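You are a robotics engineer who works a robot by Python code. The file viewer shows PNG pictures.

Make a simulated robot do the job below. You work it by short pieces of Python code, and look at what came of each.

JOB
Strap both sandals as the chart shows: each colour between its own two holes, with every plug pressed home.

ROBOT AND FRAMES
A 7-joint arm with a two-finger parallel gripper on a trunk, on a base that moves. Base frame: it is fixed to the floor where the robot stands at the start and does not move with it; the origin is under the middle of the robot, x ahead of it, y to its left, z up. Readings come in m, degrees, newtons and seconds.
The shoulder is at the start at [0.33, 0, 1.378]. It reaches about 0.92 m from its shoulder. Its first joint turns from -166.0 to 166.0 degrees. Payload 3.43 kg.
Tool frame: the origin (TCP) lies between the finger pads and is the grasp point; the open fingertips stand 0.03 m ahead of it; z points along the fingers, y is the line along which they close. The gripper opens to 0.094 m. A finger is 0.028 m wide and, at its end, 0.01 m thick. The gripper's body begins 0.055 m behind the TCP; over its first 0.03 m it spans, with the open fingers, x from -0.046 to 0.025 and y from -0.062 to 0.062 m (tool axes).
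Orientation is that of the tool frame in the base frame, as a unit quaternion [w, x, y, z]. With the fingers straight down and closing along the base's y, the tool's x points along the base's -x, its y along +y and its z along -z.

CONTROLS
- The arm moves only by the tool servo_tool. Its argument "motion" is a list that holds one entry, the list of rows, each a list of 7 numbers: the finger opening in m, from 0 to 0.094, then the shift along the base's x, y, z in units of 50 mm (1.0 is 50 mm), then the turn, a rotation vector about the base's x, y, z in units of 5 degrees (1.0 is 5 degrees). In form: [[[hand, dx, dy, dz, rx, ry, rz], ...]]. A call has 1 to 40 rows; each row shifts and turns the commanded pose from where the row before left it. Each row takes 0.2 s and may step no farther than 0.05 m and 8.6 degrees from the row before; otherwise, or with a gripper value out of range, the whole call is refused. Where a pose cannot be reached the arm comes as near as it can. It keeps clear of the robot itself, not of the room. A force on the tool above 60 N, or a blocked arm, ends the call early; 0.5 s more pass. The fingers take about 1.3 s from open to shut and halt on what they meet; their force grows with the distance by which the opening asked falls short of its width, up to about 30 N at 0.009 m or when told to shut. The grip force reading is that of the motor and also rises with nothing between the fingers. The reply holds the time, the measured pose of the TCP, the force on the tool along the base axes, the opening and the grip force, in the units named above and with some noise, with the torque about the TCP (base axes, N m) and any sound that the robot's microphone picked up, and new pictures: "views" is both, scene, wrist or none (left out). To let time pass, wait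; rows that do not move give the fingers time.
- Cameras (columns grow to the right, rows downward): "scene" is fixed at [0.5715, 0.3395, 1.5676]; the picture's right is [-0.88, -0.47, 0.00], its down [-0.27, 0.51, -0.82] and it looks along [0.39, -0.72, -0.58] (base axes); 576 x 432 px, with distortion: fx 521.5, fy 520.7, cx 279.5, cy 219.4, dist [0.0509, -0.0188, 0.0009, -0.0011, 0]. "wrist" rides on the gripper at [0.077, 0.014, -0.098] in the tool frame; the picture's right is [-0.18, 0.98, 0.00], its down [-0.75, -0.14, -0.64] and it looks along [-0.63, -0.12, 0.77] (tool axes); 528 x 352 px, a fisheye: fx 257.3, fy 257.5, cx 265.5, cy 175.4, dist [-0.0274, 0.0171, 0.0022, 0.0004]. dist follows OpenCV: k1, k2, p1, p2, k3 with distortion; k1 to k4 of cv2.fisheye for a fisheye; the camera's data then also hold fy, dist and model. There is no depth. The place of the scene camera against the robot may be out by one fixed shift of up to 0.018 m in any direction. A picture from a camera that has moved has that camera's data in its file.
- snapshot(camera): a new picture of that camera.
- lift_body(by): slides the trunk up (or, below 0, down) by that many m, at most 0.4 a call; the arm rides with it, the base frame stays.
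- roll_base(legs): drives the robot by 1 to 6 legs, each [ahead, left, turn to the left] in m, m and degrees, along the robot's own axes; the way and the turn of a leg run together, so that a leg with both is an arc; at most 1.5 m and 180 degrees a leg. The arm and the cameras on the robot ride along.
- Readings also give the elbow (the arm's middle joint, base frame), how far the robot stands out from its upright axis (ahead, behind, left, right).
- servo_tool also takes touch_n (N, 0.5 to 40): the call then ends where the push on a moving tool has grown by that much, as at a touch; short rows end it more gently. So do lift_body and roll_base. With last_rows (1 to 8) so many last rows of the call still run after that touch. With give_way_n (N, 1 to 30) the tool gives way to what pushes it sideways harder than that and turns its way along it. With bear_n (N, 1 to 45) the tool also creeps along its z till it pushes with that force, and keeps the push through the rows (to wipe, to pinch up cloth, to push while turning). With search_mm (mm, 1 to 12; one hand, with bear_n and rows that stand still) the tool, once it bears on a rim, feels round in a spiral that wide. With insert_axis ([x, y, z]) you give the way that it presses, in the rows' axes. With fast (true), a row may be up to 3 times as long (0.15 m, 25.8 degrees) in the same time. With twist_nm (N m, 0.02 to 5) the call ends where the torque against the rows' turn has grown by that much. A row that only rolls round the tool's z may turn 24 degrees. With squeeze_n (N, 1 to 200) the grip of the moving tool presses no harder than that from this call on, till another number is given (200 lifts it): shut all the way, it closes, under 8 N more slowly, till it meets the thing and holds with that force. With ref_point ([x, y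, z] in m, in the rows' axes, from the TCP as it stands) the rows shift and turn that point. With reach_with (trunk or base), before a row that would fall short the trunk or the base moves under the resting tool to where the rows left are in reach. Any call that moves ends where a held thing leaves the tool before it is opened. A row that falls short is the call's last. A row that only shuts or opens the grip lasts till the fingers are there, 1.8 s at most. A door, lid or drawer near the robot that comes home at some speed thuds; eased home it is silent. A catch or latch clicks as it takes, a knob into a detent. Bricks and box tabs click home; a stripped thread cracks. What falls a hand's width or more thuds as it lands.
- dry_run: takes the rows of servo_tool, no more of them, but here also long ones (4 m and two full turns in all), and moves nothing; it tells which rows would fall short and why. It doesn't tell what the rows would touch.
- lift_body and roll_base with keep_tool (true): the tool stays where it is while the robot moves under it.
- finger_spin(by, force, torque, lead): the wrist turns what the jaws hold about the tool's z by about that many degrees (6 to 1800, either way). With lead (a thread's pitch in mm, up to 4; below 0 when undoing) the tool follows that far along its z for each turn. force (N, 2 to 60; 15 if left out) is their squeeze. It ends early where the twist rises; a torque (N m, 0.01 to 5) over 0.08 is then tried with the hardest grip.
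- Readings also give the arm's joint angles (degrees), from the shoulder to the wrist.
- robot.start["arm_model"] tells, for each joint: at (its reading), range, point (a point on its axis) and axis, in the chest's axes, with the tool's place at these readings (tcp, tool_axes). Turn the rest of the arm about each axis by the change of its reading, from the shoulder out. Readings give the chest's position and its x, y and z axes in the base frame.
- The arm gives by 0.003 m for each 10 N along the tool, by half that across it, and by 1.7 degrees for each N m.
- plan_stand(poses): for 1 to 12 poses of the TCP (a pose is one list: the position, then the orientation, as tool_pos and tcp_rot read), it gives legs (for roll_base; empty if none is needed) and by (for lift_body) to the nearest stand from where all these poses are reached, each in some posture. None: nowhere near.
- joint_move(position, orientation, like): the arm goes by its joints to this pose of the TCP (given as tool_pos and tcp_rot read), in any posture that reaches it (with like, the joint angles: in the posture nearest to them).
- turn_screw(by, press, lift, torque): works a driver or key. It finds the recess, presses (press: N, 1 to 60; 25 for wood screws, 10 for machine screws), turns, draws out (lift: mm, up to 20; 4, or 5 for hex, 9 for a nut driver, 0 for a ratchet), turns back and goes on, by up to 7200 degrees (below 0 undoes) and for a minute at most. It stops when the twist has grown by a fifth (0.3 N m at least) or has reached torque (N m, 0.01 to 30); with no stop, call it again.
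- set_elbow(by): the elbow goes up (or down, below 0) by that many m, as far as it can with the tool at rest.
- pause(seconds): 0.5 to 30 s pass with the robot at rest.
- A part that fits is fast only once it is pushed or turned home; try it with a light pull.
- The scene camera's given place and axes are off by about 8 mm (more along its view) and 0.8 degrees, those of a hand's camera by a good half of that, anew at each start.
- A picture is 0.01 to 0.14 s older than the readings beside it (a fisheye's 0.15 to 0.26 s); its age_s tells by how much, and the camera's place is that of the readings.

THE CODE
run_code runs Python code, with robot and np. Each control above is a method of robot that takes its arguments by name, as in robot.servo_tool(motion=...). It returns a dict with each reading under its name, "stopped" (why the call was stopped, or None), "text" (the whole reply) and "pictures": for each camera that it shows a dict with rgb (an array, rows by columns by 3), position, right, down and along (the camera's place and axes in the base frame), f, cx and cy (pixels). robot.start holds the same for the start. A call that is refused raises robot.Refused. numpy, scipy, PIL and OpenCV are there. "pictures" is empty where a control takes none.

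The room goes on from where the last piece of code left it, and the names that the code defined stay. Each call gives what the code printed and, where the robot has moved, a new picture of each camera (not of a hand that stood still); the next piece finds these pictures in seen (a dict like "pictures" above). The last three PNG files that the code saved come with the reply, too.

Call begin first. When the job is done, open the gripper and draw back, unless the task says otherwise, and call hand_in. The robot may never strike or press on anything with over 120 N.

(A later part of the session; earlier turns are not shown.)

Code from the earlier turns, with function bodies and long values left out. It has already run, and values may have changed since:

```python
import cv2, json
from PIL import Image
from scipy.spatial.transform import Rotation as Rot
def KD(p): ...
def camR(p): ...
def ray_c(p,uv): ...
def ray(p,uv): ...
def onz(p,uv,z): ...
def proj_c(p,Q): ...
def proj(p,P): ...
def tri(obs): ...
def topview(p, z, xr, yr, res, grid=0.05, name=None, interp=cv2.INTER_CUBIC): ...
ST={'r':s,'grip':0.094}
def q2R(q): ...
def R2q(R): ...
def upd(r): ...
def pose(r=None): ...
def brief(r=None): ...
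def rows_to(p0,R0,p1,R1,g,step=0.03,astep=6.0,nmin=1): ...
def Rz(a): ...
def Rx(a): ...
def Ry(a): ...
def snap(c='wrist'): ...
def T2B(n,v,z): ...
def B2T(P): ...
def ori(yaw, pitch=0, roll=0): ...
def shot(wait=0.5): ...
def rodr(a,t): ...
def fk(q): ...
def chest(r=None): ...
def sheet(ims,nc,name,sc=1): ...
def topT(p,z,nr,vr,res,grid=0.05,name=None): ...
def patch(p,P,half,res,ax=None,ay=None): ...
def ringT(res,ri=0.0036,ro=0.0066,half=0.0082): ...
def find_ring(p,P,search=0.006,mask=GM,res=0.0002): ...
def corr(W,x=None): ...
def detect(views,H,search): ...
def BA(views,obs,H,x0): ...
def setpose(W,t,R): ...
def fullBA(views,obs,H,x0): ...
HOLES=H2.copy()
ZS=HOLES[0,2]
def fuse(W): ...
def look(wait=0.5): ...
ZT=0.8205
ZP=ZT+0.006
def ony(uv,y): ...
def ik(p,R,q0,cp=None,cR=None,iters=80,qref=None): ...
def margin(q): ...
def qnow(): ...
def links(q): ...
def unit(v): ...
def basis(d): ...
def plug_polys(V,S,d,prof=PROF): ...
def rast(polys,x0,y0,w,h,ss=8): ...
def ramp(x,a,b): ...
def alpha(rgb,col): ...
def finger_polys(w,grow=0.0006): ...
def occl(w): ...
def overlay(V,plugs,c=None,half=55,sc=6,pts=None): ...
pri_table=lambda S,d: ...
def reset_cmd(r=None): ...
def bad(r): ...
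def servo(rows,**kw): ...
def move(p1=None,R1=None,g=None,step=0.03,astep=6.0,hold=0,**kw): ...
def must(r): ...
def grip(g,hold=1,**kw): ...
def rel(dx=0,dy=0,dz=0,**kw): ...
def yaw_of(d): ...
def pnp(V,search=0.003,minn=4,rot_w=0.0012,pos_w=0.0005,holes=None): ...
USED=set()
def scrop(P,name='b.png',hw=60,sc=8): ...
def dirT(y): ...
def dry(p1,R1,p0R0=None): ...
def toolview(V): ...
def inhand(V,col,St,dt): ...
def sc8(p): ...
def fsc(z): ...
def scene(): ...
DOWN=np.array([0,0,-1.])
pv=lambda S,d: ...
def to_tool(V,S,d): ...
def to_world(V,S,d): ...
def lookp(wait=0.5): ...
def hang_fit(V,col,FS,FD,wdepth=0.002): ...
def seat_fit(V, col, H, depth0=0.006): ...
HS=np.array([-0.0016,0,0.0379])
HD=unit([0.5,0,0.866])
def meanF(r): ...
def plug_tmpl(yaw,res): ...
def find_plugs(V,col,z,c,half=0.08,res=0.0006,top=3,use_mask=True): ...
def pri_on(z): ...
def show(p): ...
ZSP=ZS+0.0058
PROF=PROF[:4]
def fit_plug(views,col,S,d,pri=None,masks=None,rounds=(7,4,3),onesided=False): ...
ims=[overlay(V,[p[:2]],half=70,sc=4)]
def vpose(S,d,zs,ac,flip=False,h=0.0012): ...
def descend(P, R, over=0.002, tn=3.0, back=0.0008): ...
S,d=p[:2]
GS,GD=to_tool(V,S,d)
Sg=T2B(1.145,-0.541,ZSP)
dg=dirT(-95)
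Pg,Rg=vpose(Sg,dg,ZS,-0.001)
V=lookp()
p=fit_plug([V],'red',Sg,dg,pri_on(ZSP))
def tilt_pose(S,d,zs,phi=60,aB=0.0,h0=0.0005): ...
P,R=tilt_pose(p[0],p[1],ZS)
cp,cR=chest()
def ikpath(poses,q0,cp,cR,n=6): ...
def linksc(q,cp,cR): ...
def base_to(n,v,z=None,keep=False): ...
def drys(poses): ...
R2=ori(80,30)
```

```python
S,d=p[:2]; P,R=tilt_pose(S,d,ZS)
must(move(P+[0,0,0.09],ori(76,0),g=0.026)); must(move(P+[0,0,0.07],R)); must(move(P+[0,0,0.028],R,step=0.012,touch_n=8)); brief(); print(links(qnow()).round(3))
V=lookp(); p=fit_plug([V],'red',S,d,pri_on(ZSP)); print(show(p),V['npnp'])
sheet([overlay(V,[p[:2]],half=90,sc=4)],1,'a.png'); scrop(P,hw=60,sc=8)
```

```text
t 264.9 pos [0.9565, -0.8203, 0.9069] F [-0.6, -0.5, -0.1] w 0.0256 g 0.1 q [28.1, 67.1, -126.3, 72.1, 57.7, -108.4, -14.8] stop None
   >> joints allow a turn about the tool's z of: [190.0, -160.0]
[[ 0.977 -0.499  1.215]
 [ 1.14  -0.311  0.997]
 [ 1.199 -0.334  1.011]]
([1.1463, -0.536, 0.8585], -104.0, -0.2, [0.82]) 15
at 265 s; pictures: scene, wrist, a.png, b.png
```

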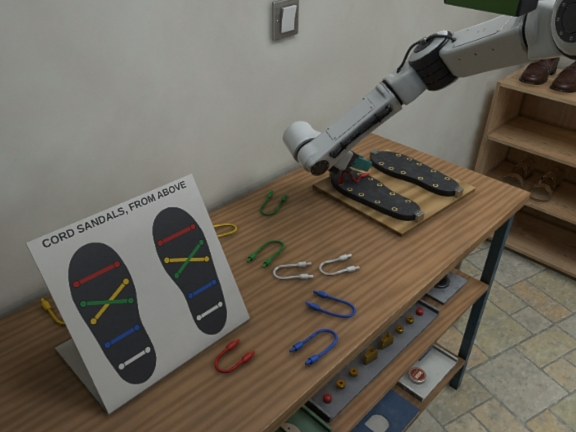

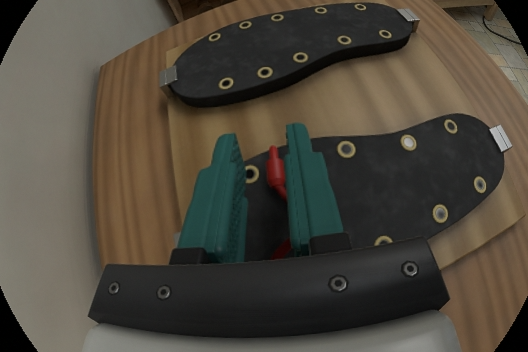

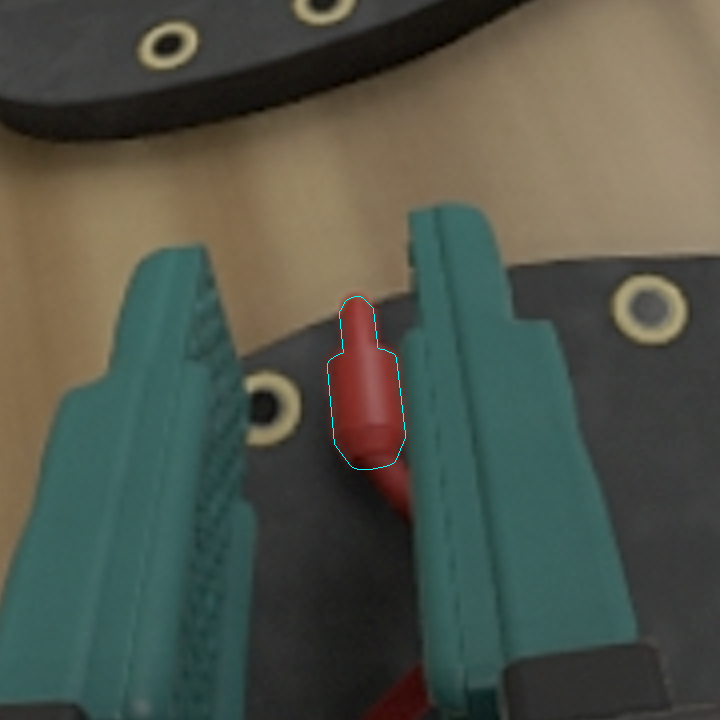

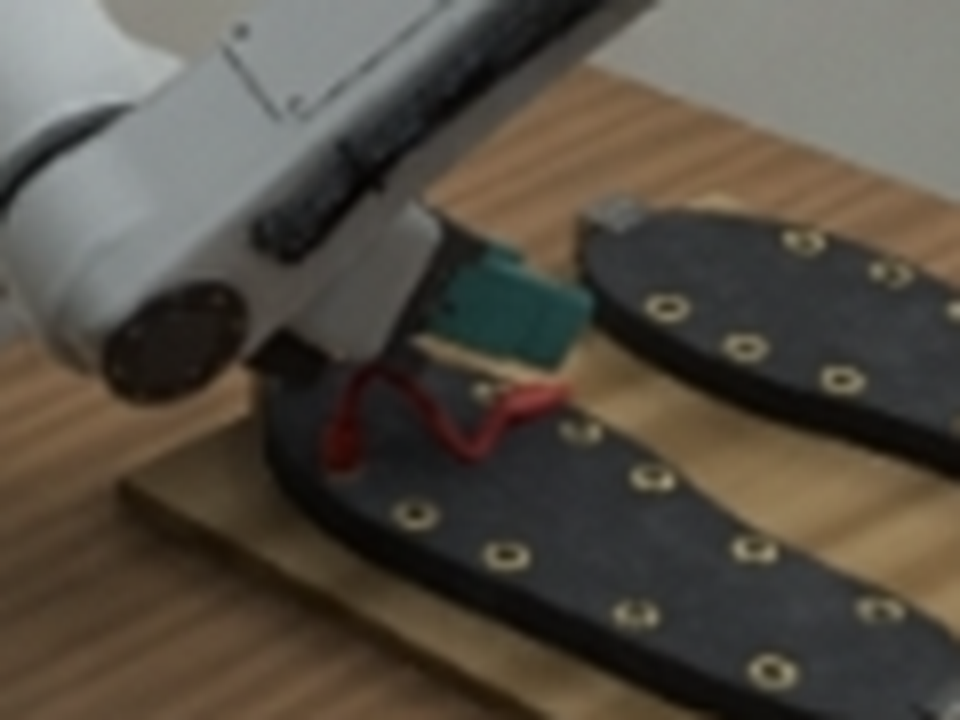

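```python
def sync(V):
    # take the picture-based tool pose as the commanded pose (free air only)
    if V.get('npnp',0)>=3:
        p,R=ST['cmd']; ST['cmd']=(0.3*p+0.7*V['tool'],R); ST['n']=8
def move_pt(Gt,G1,R1,step=0.006,astep=4,hold=0,**kw):
    # move the tool point Gt along a straight line to G1 while turning to R1
    p0,R0=ST['cmd']; G0=p0+R0@Gt; rv=Rot.from_matrix(R1@R0.T).as_rotvec()
    n=int(max(1,np.ceil(np.linalg.norm(G1-G0)/step),np.ceil(np.degrees(np.linalg.norm(rv))/astep))); rows=[]; pp=p0
    for k in range(1,n+1):
        Rk=Rot.from_rotvec(rv*k/n).as_matrix()@R0; pk=G0+(G1-G0)*k/n-Rk@Gt
        rows.append([ST['grip']]+list((pk-pp)/0.05)+list(np.degrees(rv)/n/5)); pp=pk
    rows+=[[ST['grip'],0,0,0,0,0,0]]*hold
    while rows:
        r=servo(rows[:40],**kw); rows=rows[40:]
        if bad(r): break
    return r
def inhand(V,col,S0_,d0_):
    G0=S0_-0.012*d0_
    def pri(S,d):
        G=S-0.012*d; e=G-G0; n=np.cross([0,1.,0],d0_)
        return [G[1]/0.0002,(e@n)/0.0002,(e@d0_)/0.0005,(d@n)/0.03,d[1]/0.03]
    return fit_plug([toolview(V)],col,S0_,d0_,pri,rounds=(4,3))
def tgrab(col,S,d,zs,aB=-0.0005,R=None):
    global HS,HD
    P,R=tilt_pose(S,d,zs,60,aB)
    dz=descend(P,R,over=0.002,tn=2.5,back=0.0005); print('touch dz',dz)
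    V=lookp(); q=fit_plug([V],col,S,d,pri_on(zs+0.0059)); print('before grip',show(q),'tool',to_tool(V,q[0],q[1]))
    r=grip(0.0); print('width',r['gripper_width'],r['wrist_force'])
    V1=lookp(); S0_,d0_=to_tool(V1,q[0],q[1]); S0_[1]=0; d0_=unit([d0_[0],0,d0_[2]])
    must(rel(dz=0.012,step=0.004)); V2=lookp(); h=inhand(V2,col,S0_,d0_); print('in hand',S0_,d0_,h,ST['r']['gripper_width'])
    HS,HD=h[:2]
    return [overlay(V,[q[:2]],half=45,sc=6),overlay(toolview(V2),[h[:2]],half=45,sc=6)]
sync(V); ims=tgrab('red',p[0],p[1],ZS)
def upright(yaw):
    # tool orientation with the held plug pointing straight down
    R=ori(yaw,30); d=R@HD; ax=np.cross(d,DOWN); return Rot.from_rotvec(ax/ max(np.linalg.norm(ax),1e-9)*np.arcsin(np.linalg.norm(ax))).as_matrix()@R
G=HS-0.012*HD; p0,R0=ST['cmd']; G0=p0+R0@G
must(move_pt(G,G0+[0,0,0.018],R0,touch_n=6))
H=HOLES[4]
must(move_pt(G,H+[0,0,0.036],upright(80),astep=4)); brief()
V=lookp(); h=inhand(V,'red',HS,HD); print(h)
ims.append(overlay(V,[to_world(V,HS,HD)],half=45,sc=6,pts=[H])); sheet(ims,3,'a.png'); scrop(H+[0,0,0.02],hw=45,sc=10)
```

```text
touch dz -0.0003319368544202339
before grip ([1.1471, -0.5351, 0.8586], -99.5, -0.2, [0.89]) tool (array([-0.0028,  0.0001,  0.0376]), array([ 0.4919, -0.0776,  0.8672]))
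width 0.0111 [-0.3, -0.2, 0.4]
in hand [-0.0022  0.      0.0379] [0.4977 0.     0.8674] (array([-0.0022,  0.001 ,  0.0383]), array([0.4857, 0.0665, 0.8716]), [0.69]) 0.0108
t 280.0 pos [0.9476, -0.8713, 0.9093] F [-0.7, 0.6, 0.2] w 0.0108 g 29.5 q [71.7, 61.6, -99.6, 84.3, 89.0, -63.6, -71.9] stop None
   >> joints allow a turn about the tool's z of: [240.0, -100.0]
(array([-0.0022,  0.001 ,  0.0387]), array([0.4746, 0.0609, 0.8781]), [0.84])
at 280 s; pictures: scene, wrist, a.png, b.png
```

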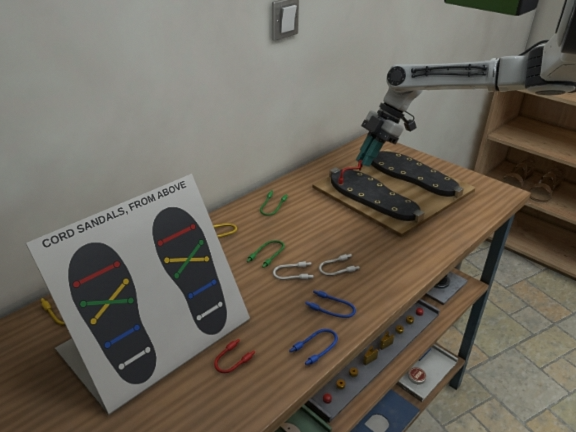

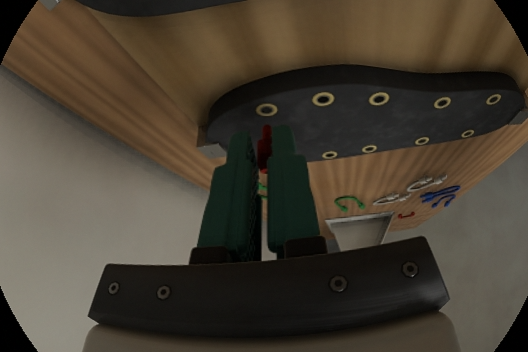

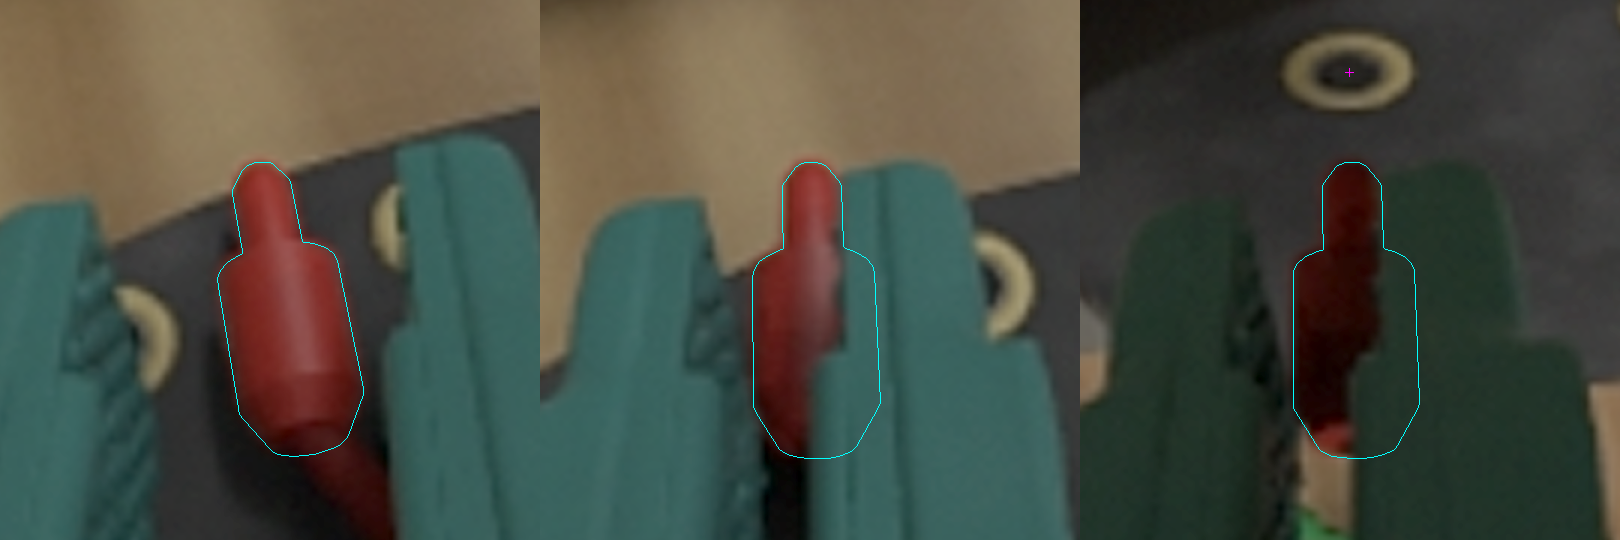

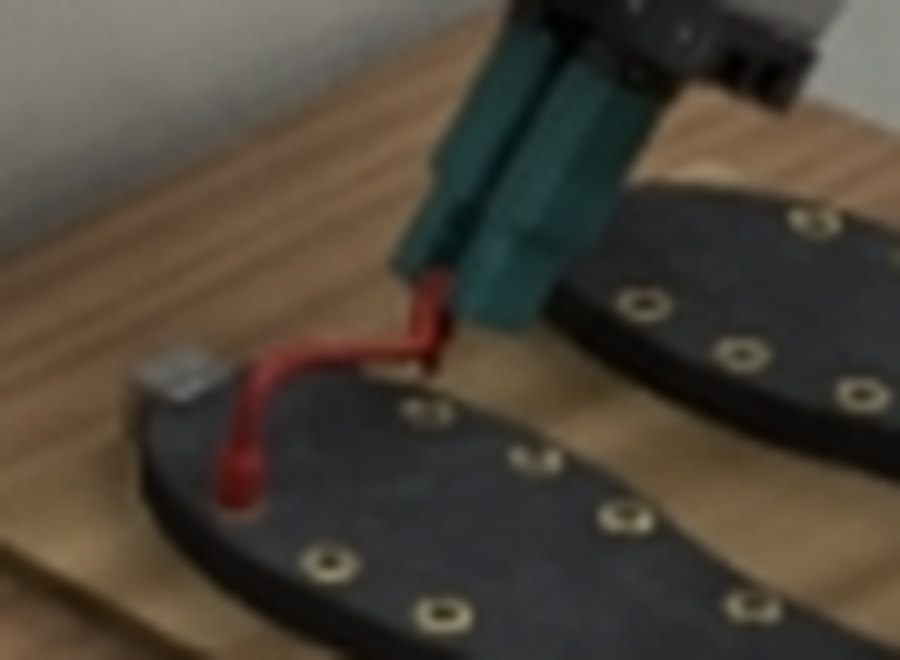

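```python
def tipof(V): return V['tool']+V['toolR']@(HS+0.012*HD)
def press(h,col,fmax=21,verbose=True):
    H=HOLES[h]; ims=[]
    V=lookp(0.5); e=H+[0,0,0.004]-tipof(V); must(rel(*e,step=0.003,touch_n=5))
    for k in range(3):
        V=lookp(0.5); e=H+[0,0,0.0025]-tipof(V)
        if k==0: ims.append(overlay(V,[to_world(V,HS,HD)],half=35,sc=6,pts=[H]))
        must(rel(*e))
        if np.hypot(e[0],e[1])<0.0004: break
    print('aligned',B2T(e)*1000,'rings',V['npnp'],'axis',B2T(V['toolR']@HD))
    F=np.zeros(3); log=[]; ok=False
    for k in range(26):
        lat=np.clip(F*[1,1,0]*0.00008,-0.0004,0.0004) if np.hypot(F[0],F[1])>1.0 else np.zeros(3)
        r=rel(lat[0],lat[1],-0.0015,hold=3); F=meanF(r); V=lookp(0.5); e=tipof(V)-H
        log.append((round(-e[2]*1000,1),round(float(F[2]),1),round(float(np.hypot(F[0],F[1])),1)))
        if r['stopped']: print(r['stopped']); break
        if -e[2]<0.002 and F[2]>7: print('on the rim?'); break
        if F[2]>fmax: ok=-e[2]>0.0105; break
        if -e[2]>0.0145: print('too deep: slipping?'); break
    print('depth,Fz,Flat',[tuple(map(float,l)) for l in log],'offset',B2T(e)*1000,'w',r['gripper_width'],'ok',ok)
    ims.append(overlay(V,[to_world(V,HS,HD)],half=35,sc=6,pts=[H]))
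    return ok,ims
def letgo(h,col,pull=2.5,op=0.022):
    H=HOLES[h]; F=meanF(ST['r']); z0=tipof(lookp())[2]
    for k in range(16):
        lat=np.clip(F*[1,1,0]*0.00008,-0.0004,0.0004) if np.hypot(F[0],F[1])>1.0 else np.zeros(3)
        r=rel(lat[0],lat[1],0.0015 if F[2]>6 else 0.0007,hold=3); F=meanF(r)
        if F[2]<-pull: break
    V=lookp(); print('pull',F[2].round(1),'rise mm',round((tipof(V)[2]-z0)*1000,2))
    rel(dz=-0.0012,hold=2); grip(op); reset_cmd(); R=ST['cmd'][1]; USED.add(h)
    must(rel(*(-0.008*R[:,2]),step=0.004)); V1=lookp(0.5)
    m=occl(V1['w']); cv2.fillConvexPoly(m,cv2.convexHull(np.round(plug_polys(V1,H,DOWN,[((-0.014,0.004),(-0.006,0.004))])[0]).astype(np.int32)),1)
    f=fit_plug([V1],col,H+[0,0,0.0005],DOWN,lambda S,d:[(S[0]-H[0])/0.0002,(S[1]-H[1])/0.0002,d[0]/0.02,d[1]/0.02],masks=[m],rounds=(5,3))
    print('seat gap mm',round((f[0][2]-H[2])*1000,2),f[2])
    must(rel(*(-0.03*R[:,2]+[0,0,0.025]),step=0.008,touch_n=6))
    return [overlay(V1,[(H,DOWN)],half=35,sc=6)]
HS,HD=h[:2]
ok,ims=press(4,'red')
if ok: ims+=letgo(4,'red')
sheet(ims,3,'a.png'); scrop(H+[0,0,0.02],hw=45,sc=10)
```

```text
aligned [ 0.1551  0.6866 -0.0847] rings 5 axis [ 0.0067  0.0138 -0.9999]
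depth,Fz,Flat [(-1.1, 0.3, 0.4), (0.2, -0.2, 0.4), (1.8, 0.7, 0.3), (2.6, 2.3, 0.3), (3.9, 3.6, 0.4), (5.3, 3.1, 0.6), (6.0, 4.5, 1.1), (6.6, 7.1, 1.6), (7.3, 9.2, 1.0), (7.4, 10.3, 1.6), (10.5, 8.9, 2.0), (10.5, 8.3, 0.2), (12.2, 9.8, 0.3), (12.2, 13.2, 1.2), (12.2, 17.7, 2.3), (12.2, 22.4, 4.5)] offset [  0.0071   0.6939 -12.2372] w 0.0108 ok True
pull -5.0 rise mm -0.01
seat gap mm 0.25 [0.92]
at 323 s; pictures: scene, wrist, a.png, b.png
```

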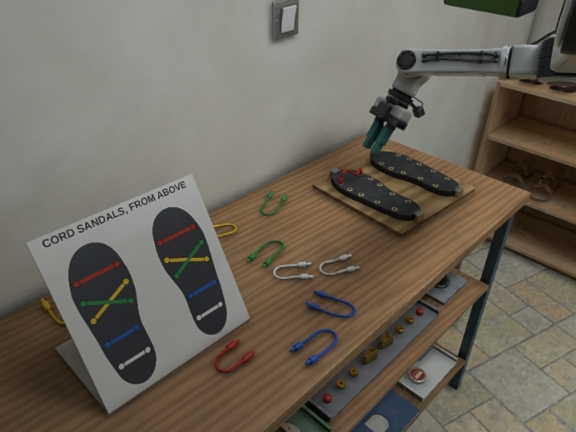

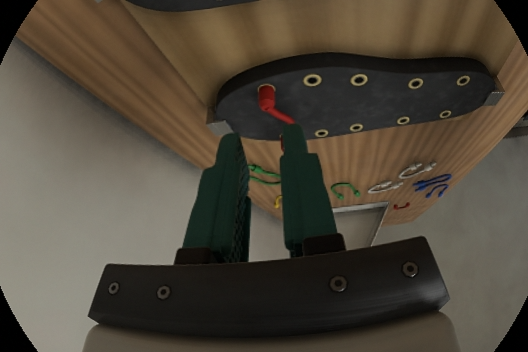

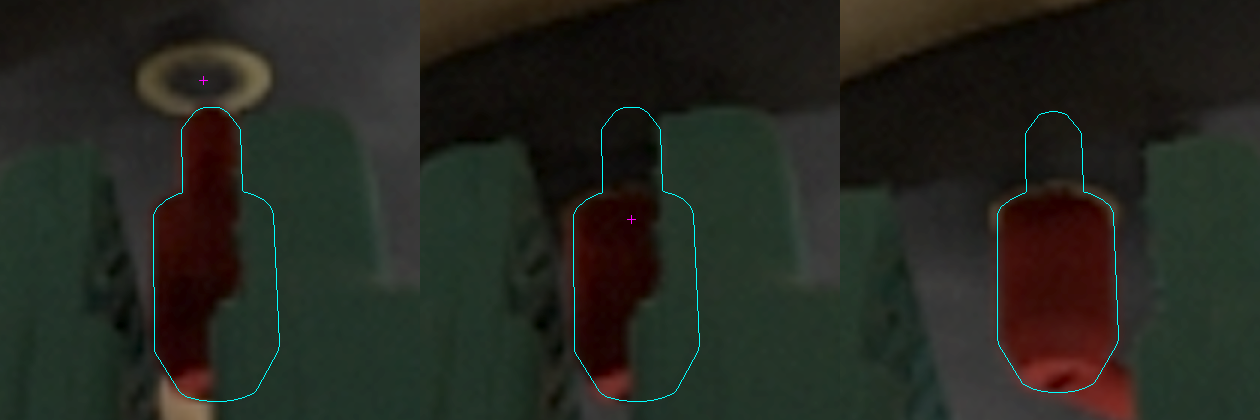

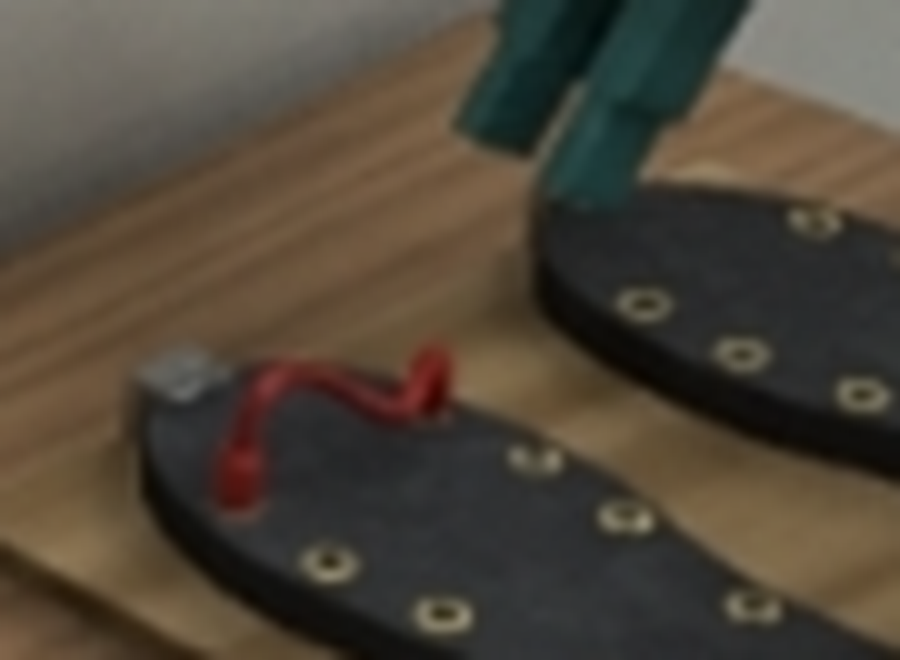

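```python
must(move(T2B(1.10,-0.50,0.99),ori(40,0),g=0.094)); must(move(T2B(1.20,-0.33,0.97),ori(0,0))); brief(); A1=lookp()
must(move(T2B(1.24,-0.14,0.94),ori(0,-5))); brief(); A2=look()
for col,V,c in [('yellow',A2,T2B(1.25,-0.12,ZP)),('green',A1,T2B(1.26,-0.3,ZP))]:
    for p in find_plugs(V,col,ZP,c,top=2): print(col,show(fit_plug([V],col,p[0],p[1],pri_on(ZP))))
sheet([topT(A2,ZP,(1.15,1.36),(-0.25,0.03),0.0004,0.05),topT(A1,ZP,(1.15,1.36),(-0.45,-0.17),0.0004,0.05)[:525,:700]],2,'a.png')
```

```text
t 327.0 pos [1.0525, -0.6665, 0.9701] F [0.4, -0.8, 0.4] w 0.0935 g 0.0 q [40.7, 62.4, -95.2, 95.9, 62.1, -88.3, 57.1] stop None
   >> joints allow a turn about the tool's z of: [150.0, -230.0]
t 329.3 pos [1.1466, -0.4956, 0.9407] F [-0.3, -1.2, 0.7] w 0.0935 g 0.1 q [4.9, 64.5, -87.6, 61.2, 70.7, -82.6, 57.4] stop None
   >> joints allow a turn about the tool's z of: [120.0, -230.0]
yellow ([1.2533, -0.0765, 0.8265], 71.9, -0.0, [0.82])
yellow ([1.291, -0.0888, 0.8265], 73.3, 0.0, [0.77])
green ([1.2928, -0.3199, 0.8265], -59.0, 0.1, [0.84])
green ([1.254, -0.3365, 0.8265], -67.8, -0.1, [0.82])
Traceback (most recent call last):
  File "code47", line 6, in <module>
    sheet([topT(A2,ZP,(1.15,1.36),(-0.25,0.03),0.0004,0.05),topT(A1,ZP,(1.15,1.36),(-0.45,-0.17),0.0004,0.05)[:525,:700]],2,'a.png')
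    ~~~~~^^^^^^^^^^^^^^^^^^^^^^^^^^^^^^^^^^^^^^^^^^^^^^^^^^^^^^^^^^^^^^^^^^^^^^^^^^^^^^^^^^^^^^^^^^^^^^^^^^^^^^^^^^^^^^^^^^^^^^^^^^^
  File "code9", line 23, in sheet
    for i,im in enumerate(ims): S[i//nc*h:i//nc*h+h,i%nc*w:i%nc*w+w]=im
                                ~^^^^^^^^^^^^^^^^^^^^^^^^^^^^^^^^^^^
ValueError: could not broadcast input array from shape (525,700,3) into shape (526,700,3)
at 330 s; pictures: scene, wrist
```

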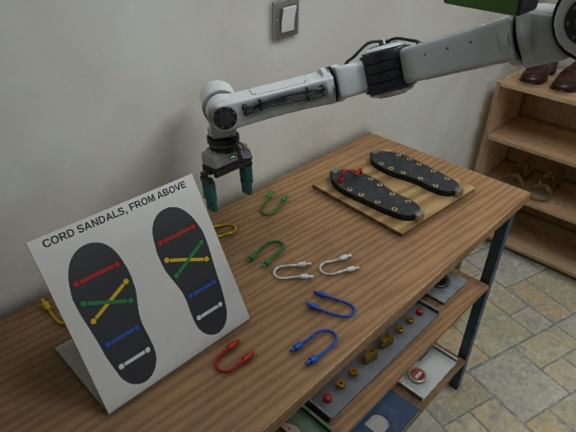

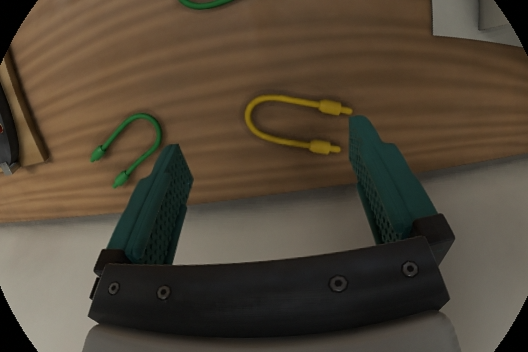

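```python
def sheet(ims,nc,name,sc=1):
    h=max(i.shape[0] for i in ims); w=max(i.shape[1] for i in ims); nr=-(-len(ims)//nc); S=np.zeros((nr*h,nc*w,3),np.uint8)
    for i,im in enumerate(ims): S[i//nc*h:i//nc*h+im.shape[0],i%nc*w:i%nc*w+im.shape[1]]=im
    I=Image.fromarray(S)
    if sc!=1: I=I.resize((int(nc*w*sc),int(nr*h*sc)),Image.LANCZOS)
    I.save(name)
def tapproach(col,S,d,zs,via=None,op=0.026,hover=0.028):
    P,R=tilt_pose(S,d,zs)
    poses=([via] if via else [])+[(P+[0,0,0.075],R),(P+[0,0,hover],R),(P,R),(P+[0,0,0.04],R)]
    t=drys(poses)
    if 'every row is in reach' not in t: raise RuntimeError(t)
    if via: must(move(via[0],via[1],g=op))
    must(move(P+[0,0,0.075],R,g=op)); print(links(qnow()).round(3).tolist())
    must(move(P+[0,0,hover],R,step=0.012,touch_n=8)); brief()
    V=lookp(); sync(V); p=fit_plug([V],col,S,d,pri_on(zs+0.0059)); print(show(p),V['npnp'])
    return p,[overlay(V,[p[:2]],half=90,sc=3)]
base_to(0.67,-0.37,1.33,keep=True)
p,ims=tapproach('yellow',T2B(1.2533,-0.0765,ZP),dirT(72),ZT,via=(T2B(1.22,-0.14,0.94),ori(-60,-20)))
sheet(ims,1,'a.png')
```

```text
chest [ 0.6677 -0.3708  1.3308]
[[0.883, -0.431, 1.032], [1.151, -0.24, 1.065], [1.19, -0.276, 1.027]]
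t 338.7 pos [1.1572, -0.4667, 0.8742] F [-0.3, -0.4, 0.3] w 0.0259 g 0.1 q [23.0, 33.3, -61.7, 77.7, 71.1, -48.1, 129.8] stop None
   >> joints allow a turn about the tool's z of: [40.0, -300.0]
([1.2529, -0.0786, 0.8264], 72.7, -0.1, [0.77]) 0
at 339 s; pictures: scene, wrist, a.png
```

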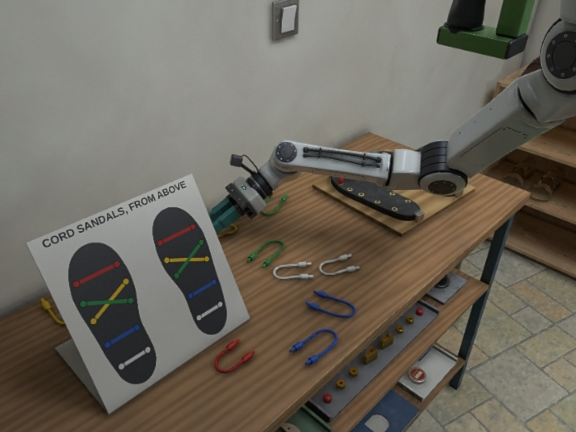

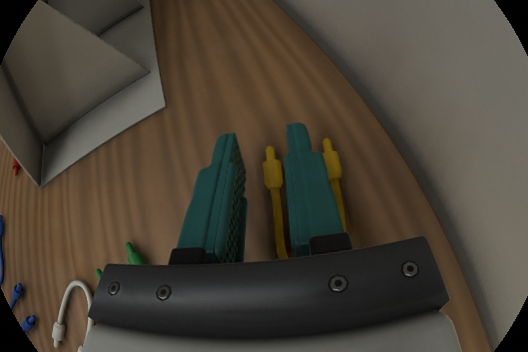

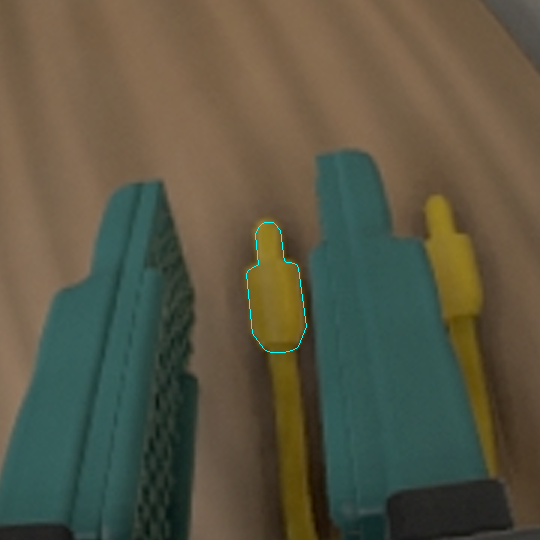

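```python
V=lookp()
c=proj(V,p[0]-0.007*p[1])[0].round().astype(int); print(c)
row=V['rgb'][c[1],c[0]-14:c[0]+14].astype(float); s_=row.sum(1)+12
print(row.T); print(((row[:,1]-row[:,2])/s_).round(2))
c=proj(V,p[0]+0.012*p[1])[0].round().astype(int)
row=V['rgb'][c[1]-5:c[1]+6,c[0]].astype(float); s_=row.sum(1)+12
print(row.T); print(((row[:,1]-row[:,2])/s_).round(2))
def alpha(rgb,col):
    f=rgb.astype(np.float32); R,G,B=f[...,0],f[...,1],f[...,2]; s_=R+G+B+12
    if col=='red': return ramp((R-G)/s_,0.17,0.38)
    if col=='green': return np.minimum(ramp((G-R)/s_,-0.02,0.22),ramp((G-B)/s_,0.07,0.19))
    if col=='blue': return ramp((B-G)/s_,0.0,0.18)
    if col=='yellow': return np.minimum(ramp((G-B)/s_,0.14,0.28),ramp((R-B)/s_,0.2,0.34))
    if col=='white':
        mx=f.max(2);mn=f.min(2)
        return np.minimum(ramp((mx-mn)/(mx+5),0.36,0.16),ramp(mn,50,80))
p=fit_plug([V],'yellow',p[0],p[1],pri_on(ZP)); print(show(p))
sheet([overlay(V,[p[:2]],half=35,sc=10)],1,'a.png')
```

```text
[273 173]
[[ 59.  59.  57.  56.  61.  78.  85.  88.  88.  90.  93.  94.  95.  96.  99.  99. 102. 106. 102.  96.  91.  87.  68.  42.  25.  22.  38.  35.]
 [ 46.  46.  44.  43.  46.  61.  65.  67.  67.  69.  73.  73.  75.  75.  77.  77.  79.  83.  79.  73.  69.  67.  52.  30.  18.  24.  53.  59.]
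 [ 33.  33.  31.  26.  19.  19.  12.  11.  12.  16.  21.  21.  21.  19.  18.  14.  13.  16.  12.   8.   8.  15.  15.   8.   6.  17.  48.  55.]]
[0.09 0.09 0.09 0.12 0.2  0.25 0.3  0.31 0.31 0.28 0.26 0.26 0.27 0.28 0.29 0.31 0.32 0.31 0.33 0.34 0.34 0.29 0.25 0.24 0.2  0.09 0.03 0.02]
[[ 67.  67.  73.  89. 103. 107. 109. 108. 108. 109. 111.]
 [ 50.  50.  54.  69.  81.  84.  86.  86.  85.  86.  88.]
 [ 34.  30.  26.  25.  22.  16.  15.  13.  12.  14.  16.]]
[0.1  0.13 0.17 0.23 0.27 0.31 0.32 0.33 0.34 0.33 0.32]
([1.253, -0.0779, 0.8265], 73.4, -0.1, [0.9])
at 340 s; pictures: scene, wrist, a.png
```

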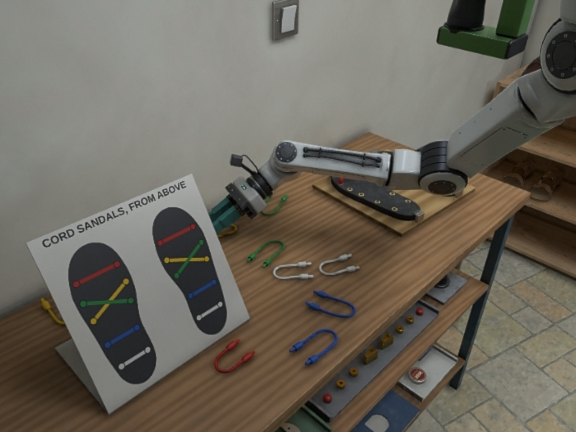

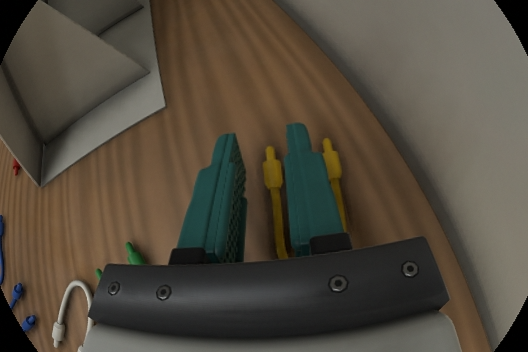

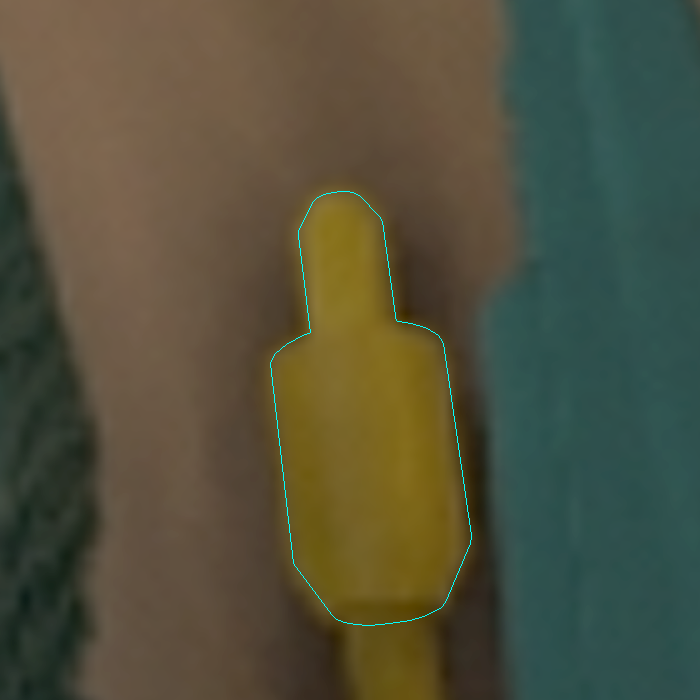

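```python
BC=np.array([0.0135,0,0.03]); AC=np.array([-0.0135,0,0.03])
def tgrab(col,S,d,zs,aB=-0.0007):
    global HS,HD
    P,R=tilt_pose(S,d,zs,60,aB)
    dz=descend(P,R,over=0.0025,tn=2.5,back=0.0005); print('touch dz',dz)
    for it in range(2):
        V=lookp()
        if V['npnp']<3 and dz is not None and abs(dz)<0.002:
            e=zs+0.0002-(V['tool']+V['toolR']@AC)[2]; V['tool']=V['tool']+[0,0,0.7*e]; V['position']=V['position']+[0,0,0.7*e]
        q=fit_plug([V],col,S,d,pri_on(zs+0.0059)); dd=unit([d[0],d[1],0]); sd=np.cross([0,0,1.],dd)
        ea=(q[0]-aB*dd-(V['tool']+V['toolR']@BC))@dd; el=(q[0]-0.012*q[1]-V['tool'])@sd
        hA=(V['tool']+V['toolR']@AC)[2]-zs
        print('before grip',show(q),'along err',round(ea*1000,1),'side',round(el*1000,1),'hA',round(hA*1000,1))
        if q[2][0]<0.6 or hA>0.0025: raise RuntimeError('check the grip')
        if it==1 or (abs(ea)<0.0007 and abs(el)<0.0015): break
        rel(*(ea*dd+el*sd+[0,0,0.0002]),step=0.002)
    r=grip(0.0); print('width',r['gripper_width'],r['wrist_force'])
    S0_,d0_=to_tool(V,q[0],q[1]); S0_[1]=0; d0_=unit([d0_[0],0,d0_[2]])
    must(rel(dz=0.012,step=0.004)); V2=lookp(); h=inhand(V2,col,S0_,d0_); print('in hand',S0_,d0_,h,ST['r']['gripper_width'])
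    HS,HD=h[:2]
    return [overlay(V,[q[:2]],half=45,sc=6),overlay(toolview(V2),[h[:2]],half=45,sc=6)]
def Gt(): return HS-0.012*HD
ims=tgrab('yellow',p[0],p[1],ZT)
must(rel(*T2B(-0.02,-0.02,0.15),step=0.012))
must(move_pt(Gt(),T2B(1.10,-0.33,1.01),upright(-75),step=0.01,astep=4,hold=3)); brief()
V=lookp(1.5); h=inhand(V,'yellow',HS,HD); print(h)
ims.append(overlay(toolview(V),[(HS,HD)],c=(262,110),half=90,sc=3)); sheet(ims,3,'a.png'); scrop(ST['cmd'][0]+[0,0,-0.06],hw=60,sc=8)
```

```text
touch dz -0.0013913429510897801
before grip ([1.2522, -0.076, 0.8264], 71.8, -0.1, [0.91]) along err 0.1 side 1.6 hA 0.3
before grip ([1.2526, -0.0777, 0.8264], 71.9, -0.1, [0.91]) along err -0.0 side -0.4 hA 0.4
width 0.0108 [-0.8, -0.3, 0.8]
in hand [-0.0024  0.      0.0383] [0.4961 0.     0.8683] (array([-0.0026,  0.0001,  0.0384]), array([ 0.4825, -0.0005,  0.8759]), [0.76]) 0.0108
t 358.3 pos [0.9571, -0.6162, 1.0296] F [0.2, -0.9, 0.3] w 0.0108 g 29.8 q [35.1, 77.1, -104.4, 124.8, 64.5, -113.9, 166.5] stop None
   >> mean force: [-0.12, -0.18, -0.17] | joints allow a turn about the tool's z of: [0.0, -350.0]
(array([-0.002 , -0.0002,  0.0386]), array([ 0.5084, -0.023 ,  0.8608]), [0.79])
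at 360 s; pictures: scene, wrist, a.png, b.png
```

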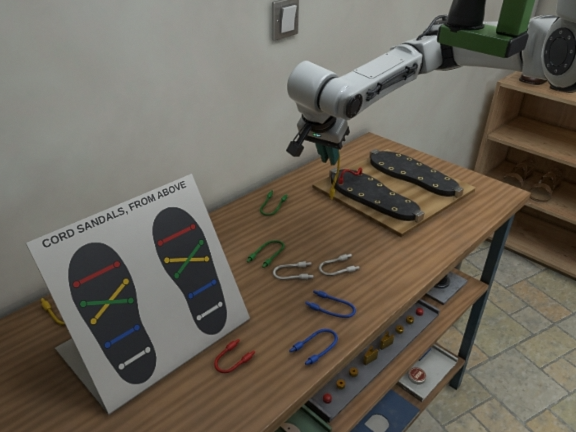

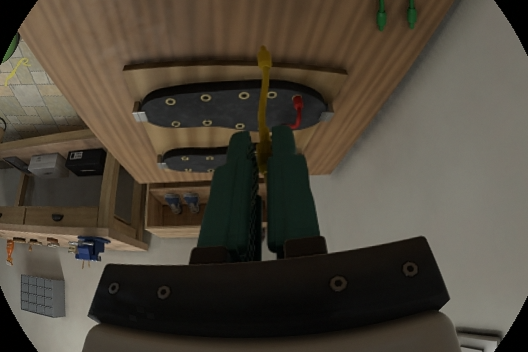

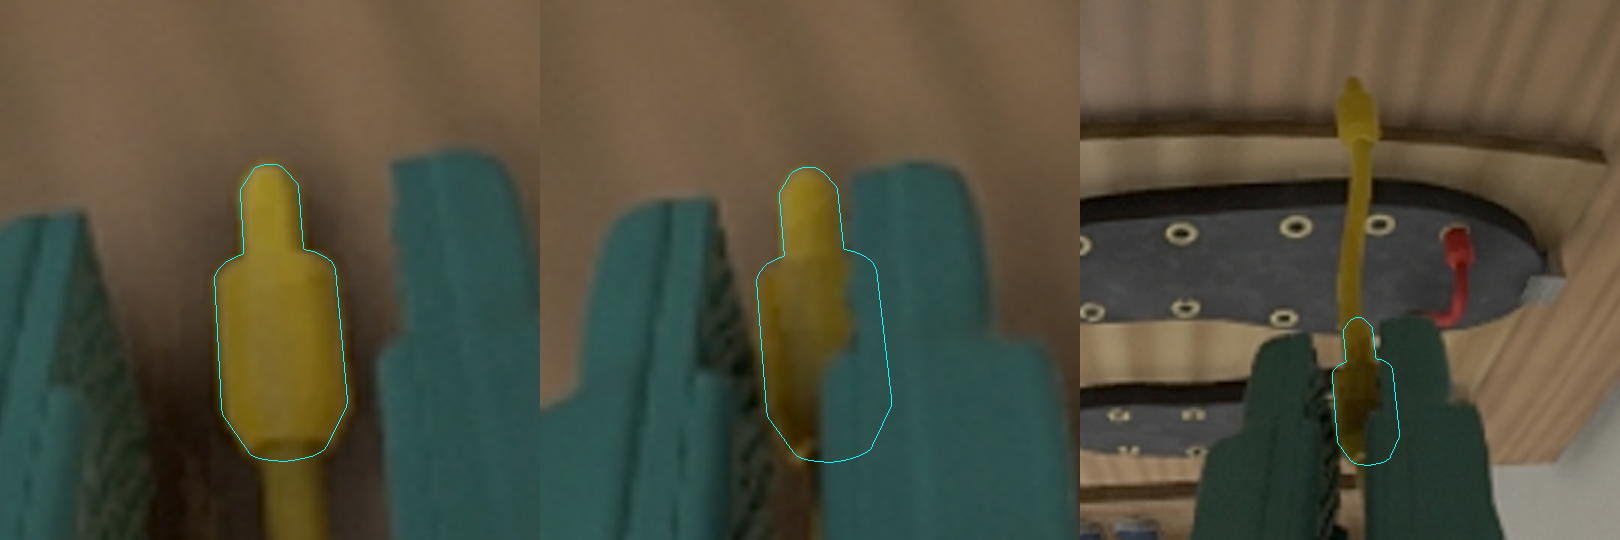

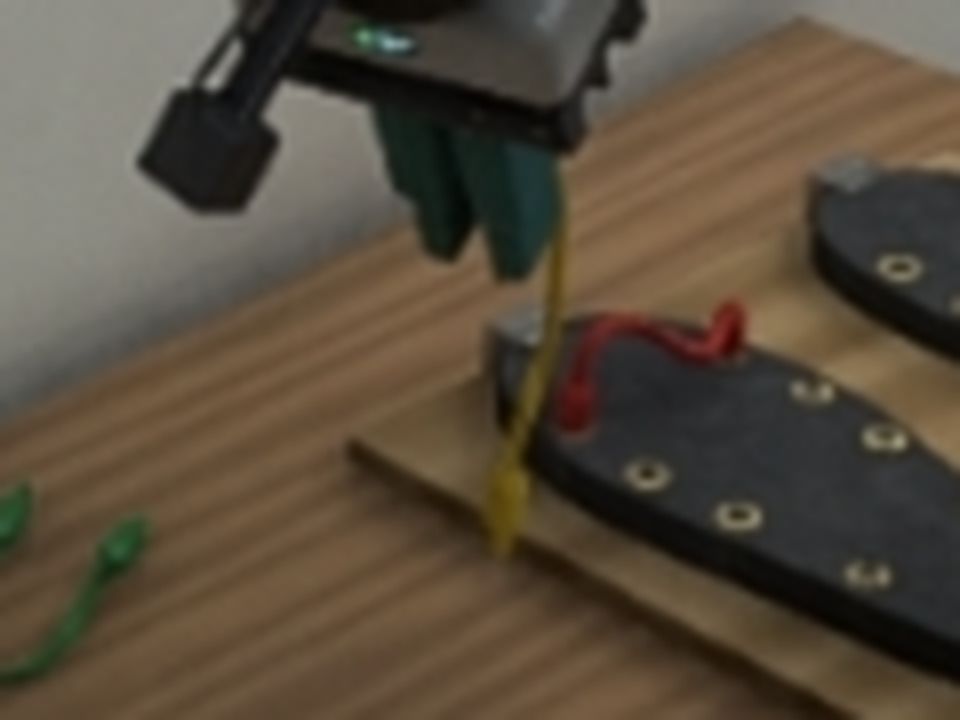

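```python
def find_hang(V,col):
    # search along the vertical below the fingertips for the hanging plug
    G=V['tool']+V['toolR']@Gt(); fw=-V['toolR'][:,0]*[1,1,0]; fw=unit(fw); sd=np.cross([0,0,1.],fw)
    A=alpha(V['rgb'],col)*(1-occl(V['w'])); best=(-9,None)
    for dz in np.arange(0.04,0.2,0.003):
        for l in np.arange(-0.03,0.031,0.003):
            S=G+0.014*fw+l*sd-[0,0,dz]; pl=plug_polys(V,S,DOWN,PROF); lo=np.floor(pl.reshape(-1,2).min(0)).astype(int)-4; hi=np.ceil(pl.reshape(-1,2).max(0)).astype(int)+4
            if lo.min()<0 or hi[0]>527 or hi[1]>351: continue
            M=rast(pl,lo[0],lo[1],hi[0]-lo[0],hi[1]-lo[1],2); a_=A[lo[1]:hi[1],lo[0]:hi[0]]
            sc=np.minimum(M,a_).sum()/np.maximum(M,a_).sum()
            if sc>best[0]: best=(sc,S)
    S=best[1]; u=unit(S-V['position']); S0_=S.copy()
    f=fit_plug([V],col,S,DOWN,lambda S,d:[d[0]/0.05,d[1]/0.05,((S-S0_)@u)/0.005],rounds=(5,3))
    return f,f[0]+0.012*f[1]-G
f,off=find_hang(V,'yellow'); print(show(f),B2T(off))
Sv=scene(); sheet([overlay(V,[f[:2]],half=40,sc=6),overlay(Sv,[f[:2]],half=20,sc=12)],2,'a.png')
```

```text
([1.1094, -0.3453, 0.8988], -80.4, -87.6, [0.86]) [ 0.0081 -0.0165 -0.1221]
at 360 s; pictures: a.png
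```

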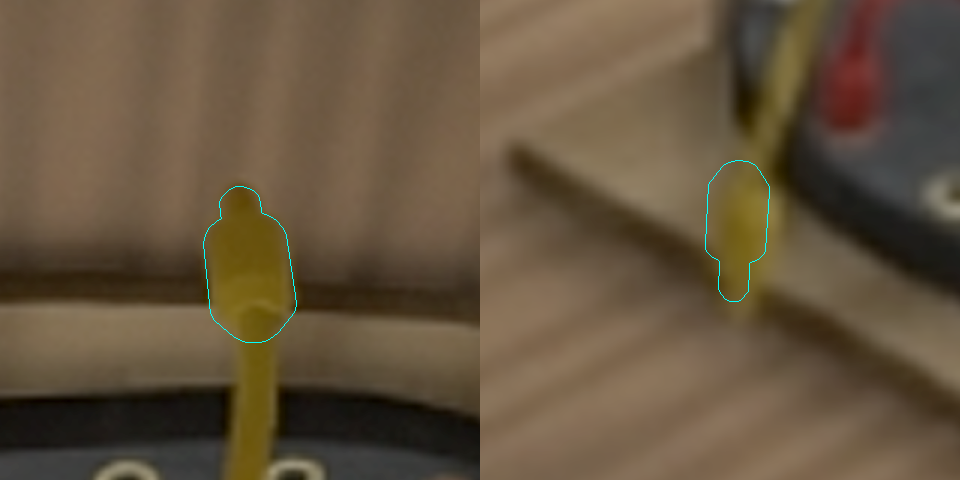

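```python
base_to(0.63,-0.37,1.375,keep=True)
def lay_path(T0,m,off,H):
    # T0: where the hanging tip touches; m: direction of the drag; off: tip minus grip point
    G0=T0-off; z=np.array([0,0,1.])
    pts=[G0-0.006*m+0.025*z,G0-0.006*m+0.006*z,G0+0.001*m-0.001*z,G0+0.012*m-0.005*z,G0+0.023*m-0.014*z,G0+0.032*m-0.028*z]
    rem=pts[-1][2]-(H[2]+0.036); k=min(0.022,max(0,rem-0.01)*0.4)
    if k>0.003: pts.append(pts[-1]+k*m-k*z)
    pts=[p_ if p_[2]>H[2]+0.036 else np.array([p_[0],p_[1],H[2]+0.036]) for p_ in pts]
    pts.append(H+0.036*z); return pts
def run_path(pts,R,fast_first=True):
    t=drys([(p_-R@Gt(),R) for p_ in pts]+[(pts[-1]-[0,0,0.026]-R@Gt(),R)])
    if 'every row is in reach' not in t: raise RuntimeError(t)
    must(move_pt(Gt(),pts[0],R,step=0.008,astep=3,hold=2)); robot.pause(seconds=2.0)
    for p_ in pts[1:]: must(move_pt(Gt(),p_,R,step=0.003))
off=T2B(0.008,-0.016,-0.125); R=upright(-65); H=HOLES[7]
pts=lay_path(T2B(1.055,-0.51,ZS),dirT(85),off,H)
run_path(pts,R); brief()
V=lookp(1.0); h=inhand(V,'yellow',HS,HD); print(h,V['npnp'])
sheet([overlay(V,[to_world(V,HS,HD)],half=90,sc=4,pts=[H])],1,'a.png'); scrop(H+T2B(0,-0.03,0.02),hw=45,sc=10)
```

```text
chest [ 0.6301 -0.3711  1.3749]
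t 384.4 pos [0.9125, -0.7354, 0.9104] F [-0.3, 0.1, -0.6] w 0.0108 g 30.1 q [49.8, 68.6, -125.5, 108.5, 36.9, -89.0, 142.0] stop None
   >> joints allow a turn about the tool's z of: [90.0, -330.0]
(array([-0.0029,  0.0003,  0.0384]), array([0.466 , 0.0129, 0.8847]), [0.77]) 6
at 385 s; pictures: scene, wrist, a.png, b.png
```

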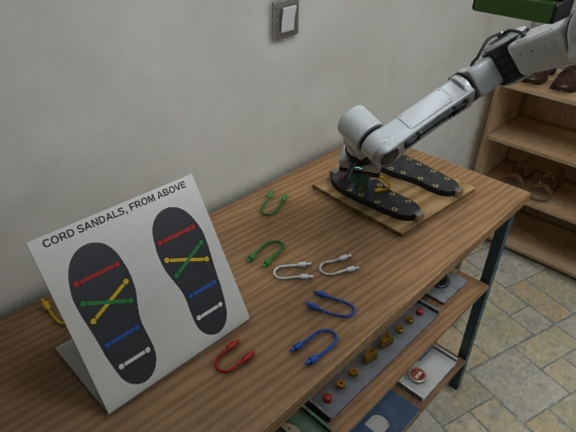

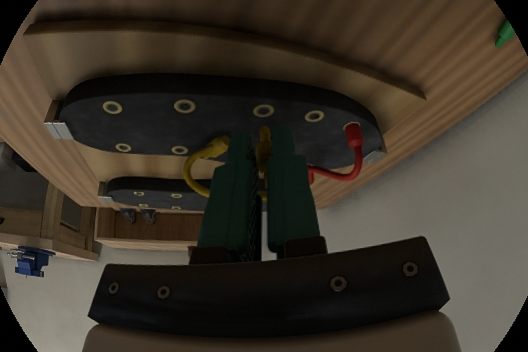

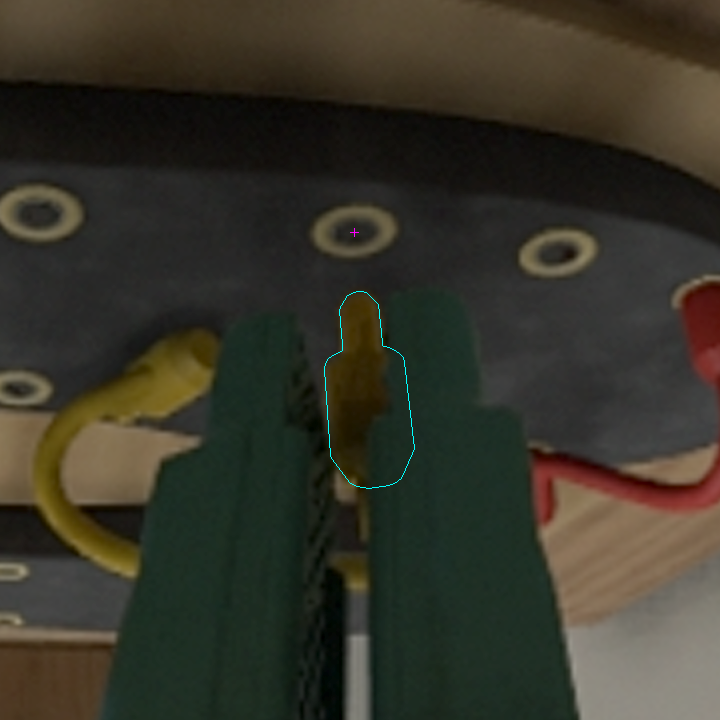

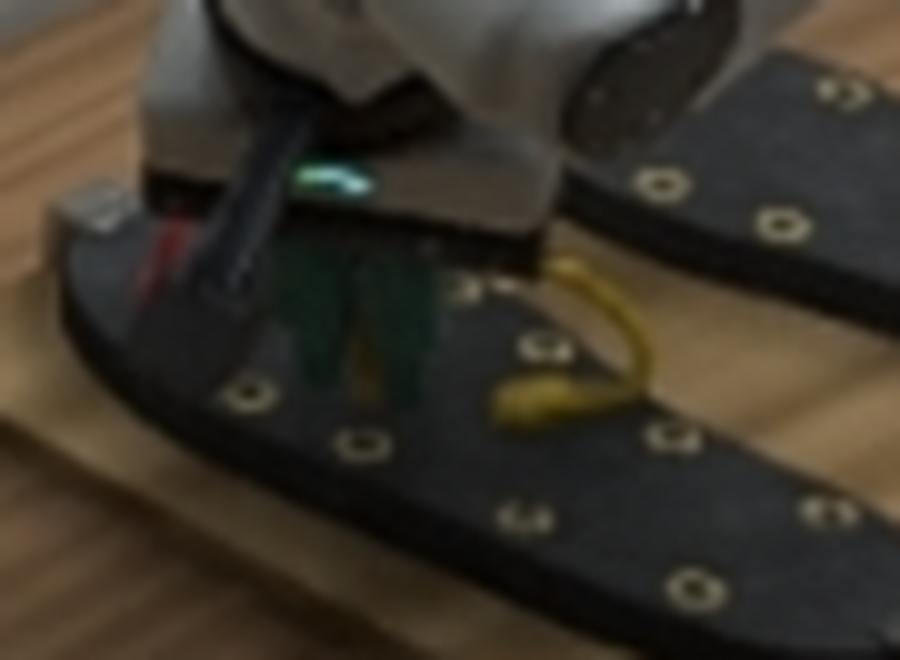

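```python
for q in find_plugs(V,'yellow',ZSP,T2B(1.08,-0.49,ZSP),half=0.05,top=2):
    q=fit_plug([V],'yellow',q[0],q[1],pri_on(ZSP)); print(show(q))
    fw=unit(-V['toolR'][:,0]*[1,1,0]); sd=np.cross([0,0,1.],fw)
    for a_ in (-0.012,0,0.014): X=q[0]-a_*q[1]-H; print('  fw,side',round(X@fw*1000,1),round(X@sd*1000,1))
X=onz(V,[proj(V,to_world(V,HS,HD)[0])[0]+(np.array(u)-360)/4 for u in [(205,350),(130,395)]],ZSP)-H; print(X@fw,X@sd)
```

```text
([1.0616, -0.5117, 0.8585], -137.7, 0.8, [0.75])
  fw,side 38.5 -68.6
  fw,side 35.0 -57.2
  fw,side 30.9 -43.8
([1.1071, -0.4799, 0.8585], 110.6, -0.3, [0.83])
  fw,side 13.7 -1.5
  fw,side 25.7 -2.5
  fw,side 39.7 -3.6
[0.0218 0.0339] [-0.0306 -0.0496]
at 385 s; pictures: none, as the robot has not moved
```

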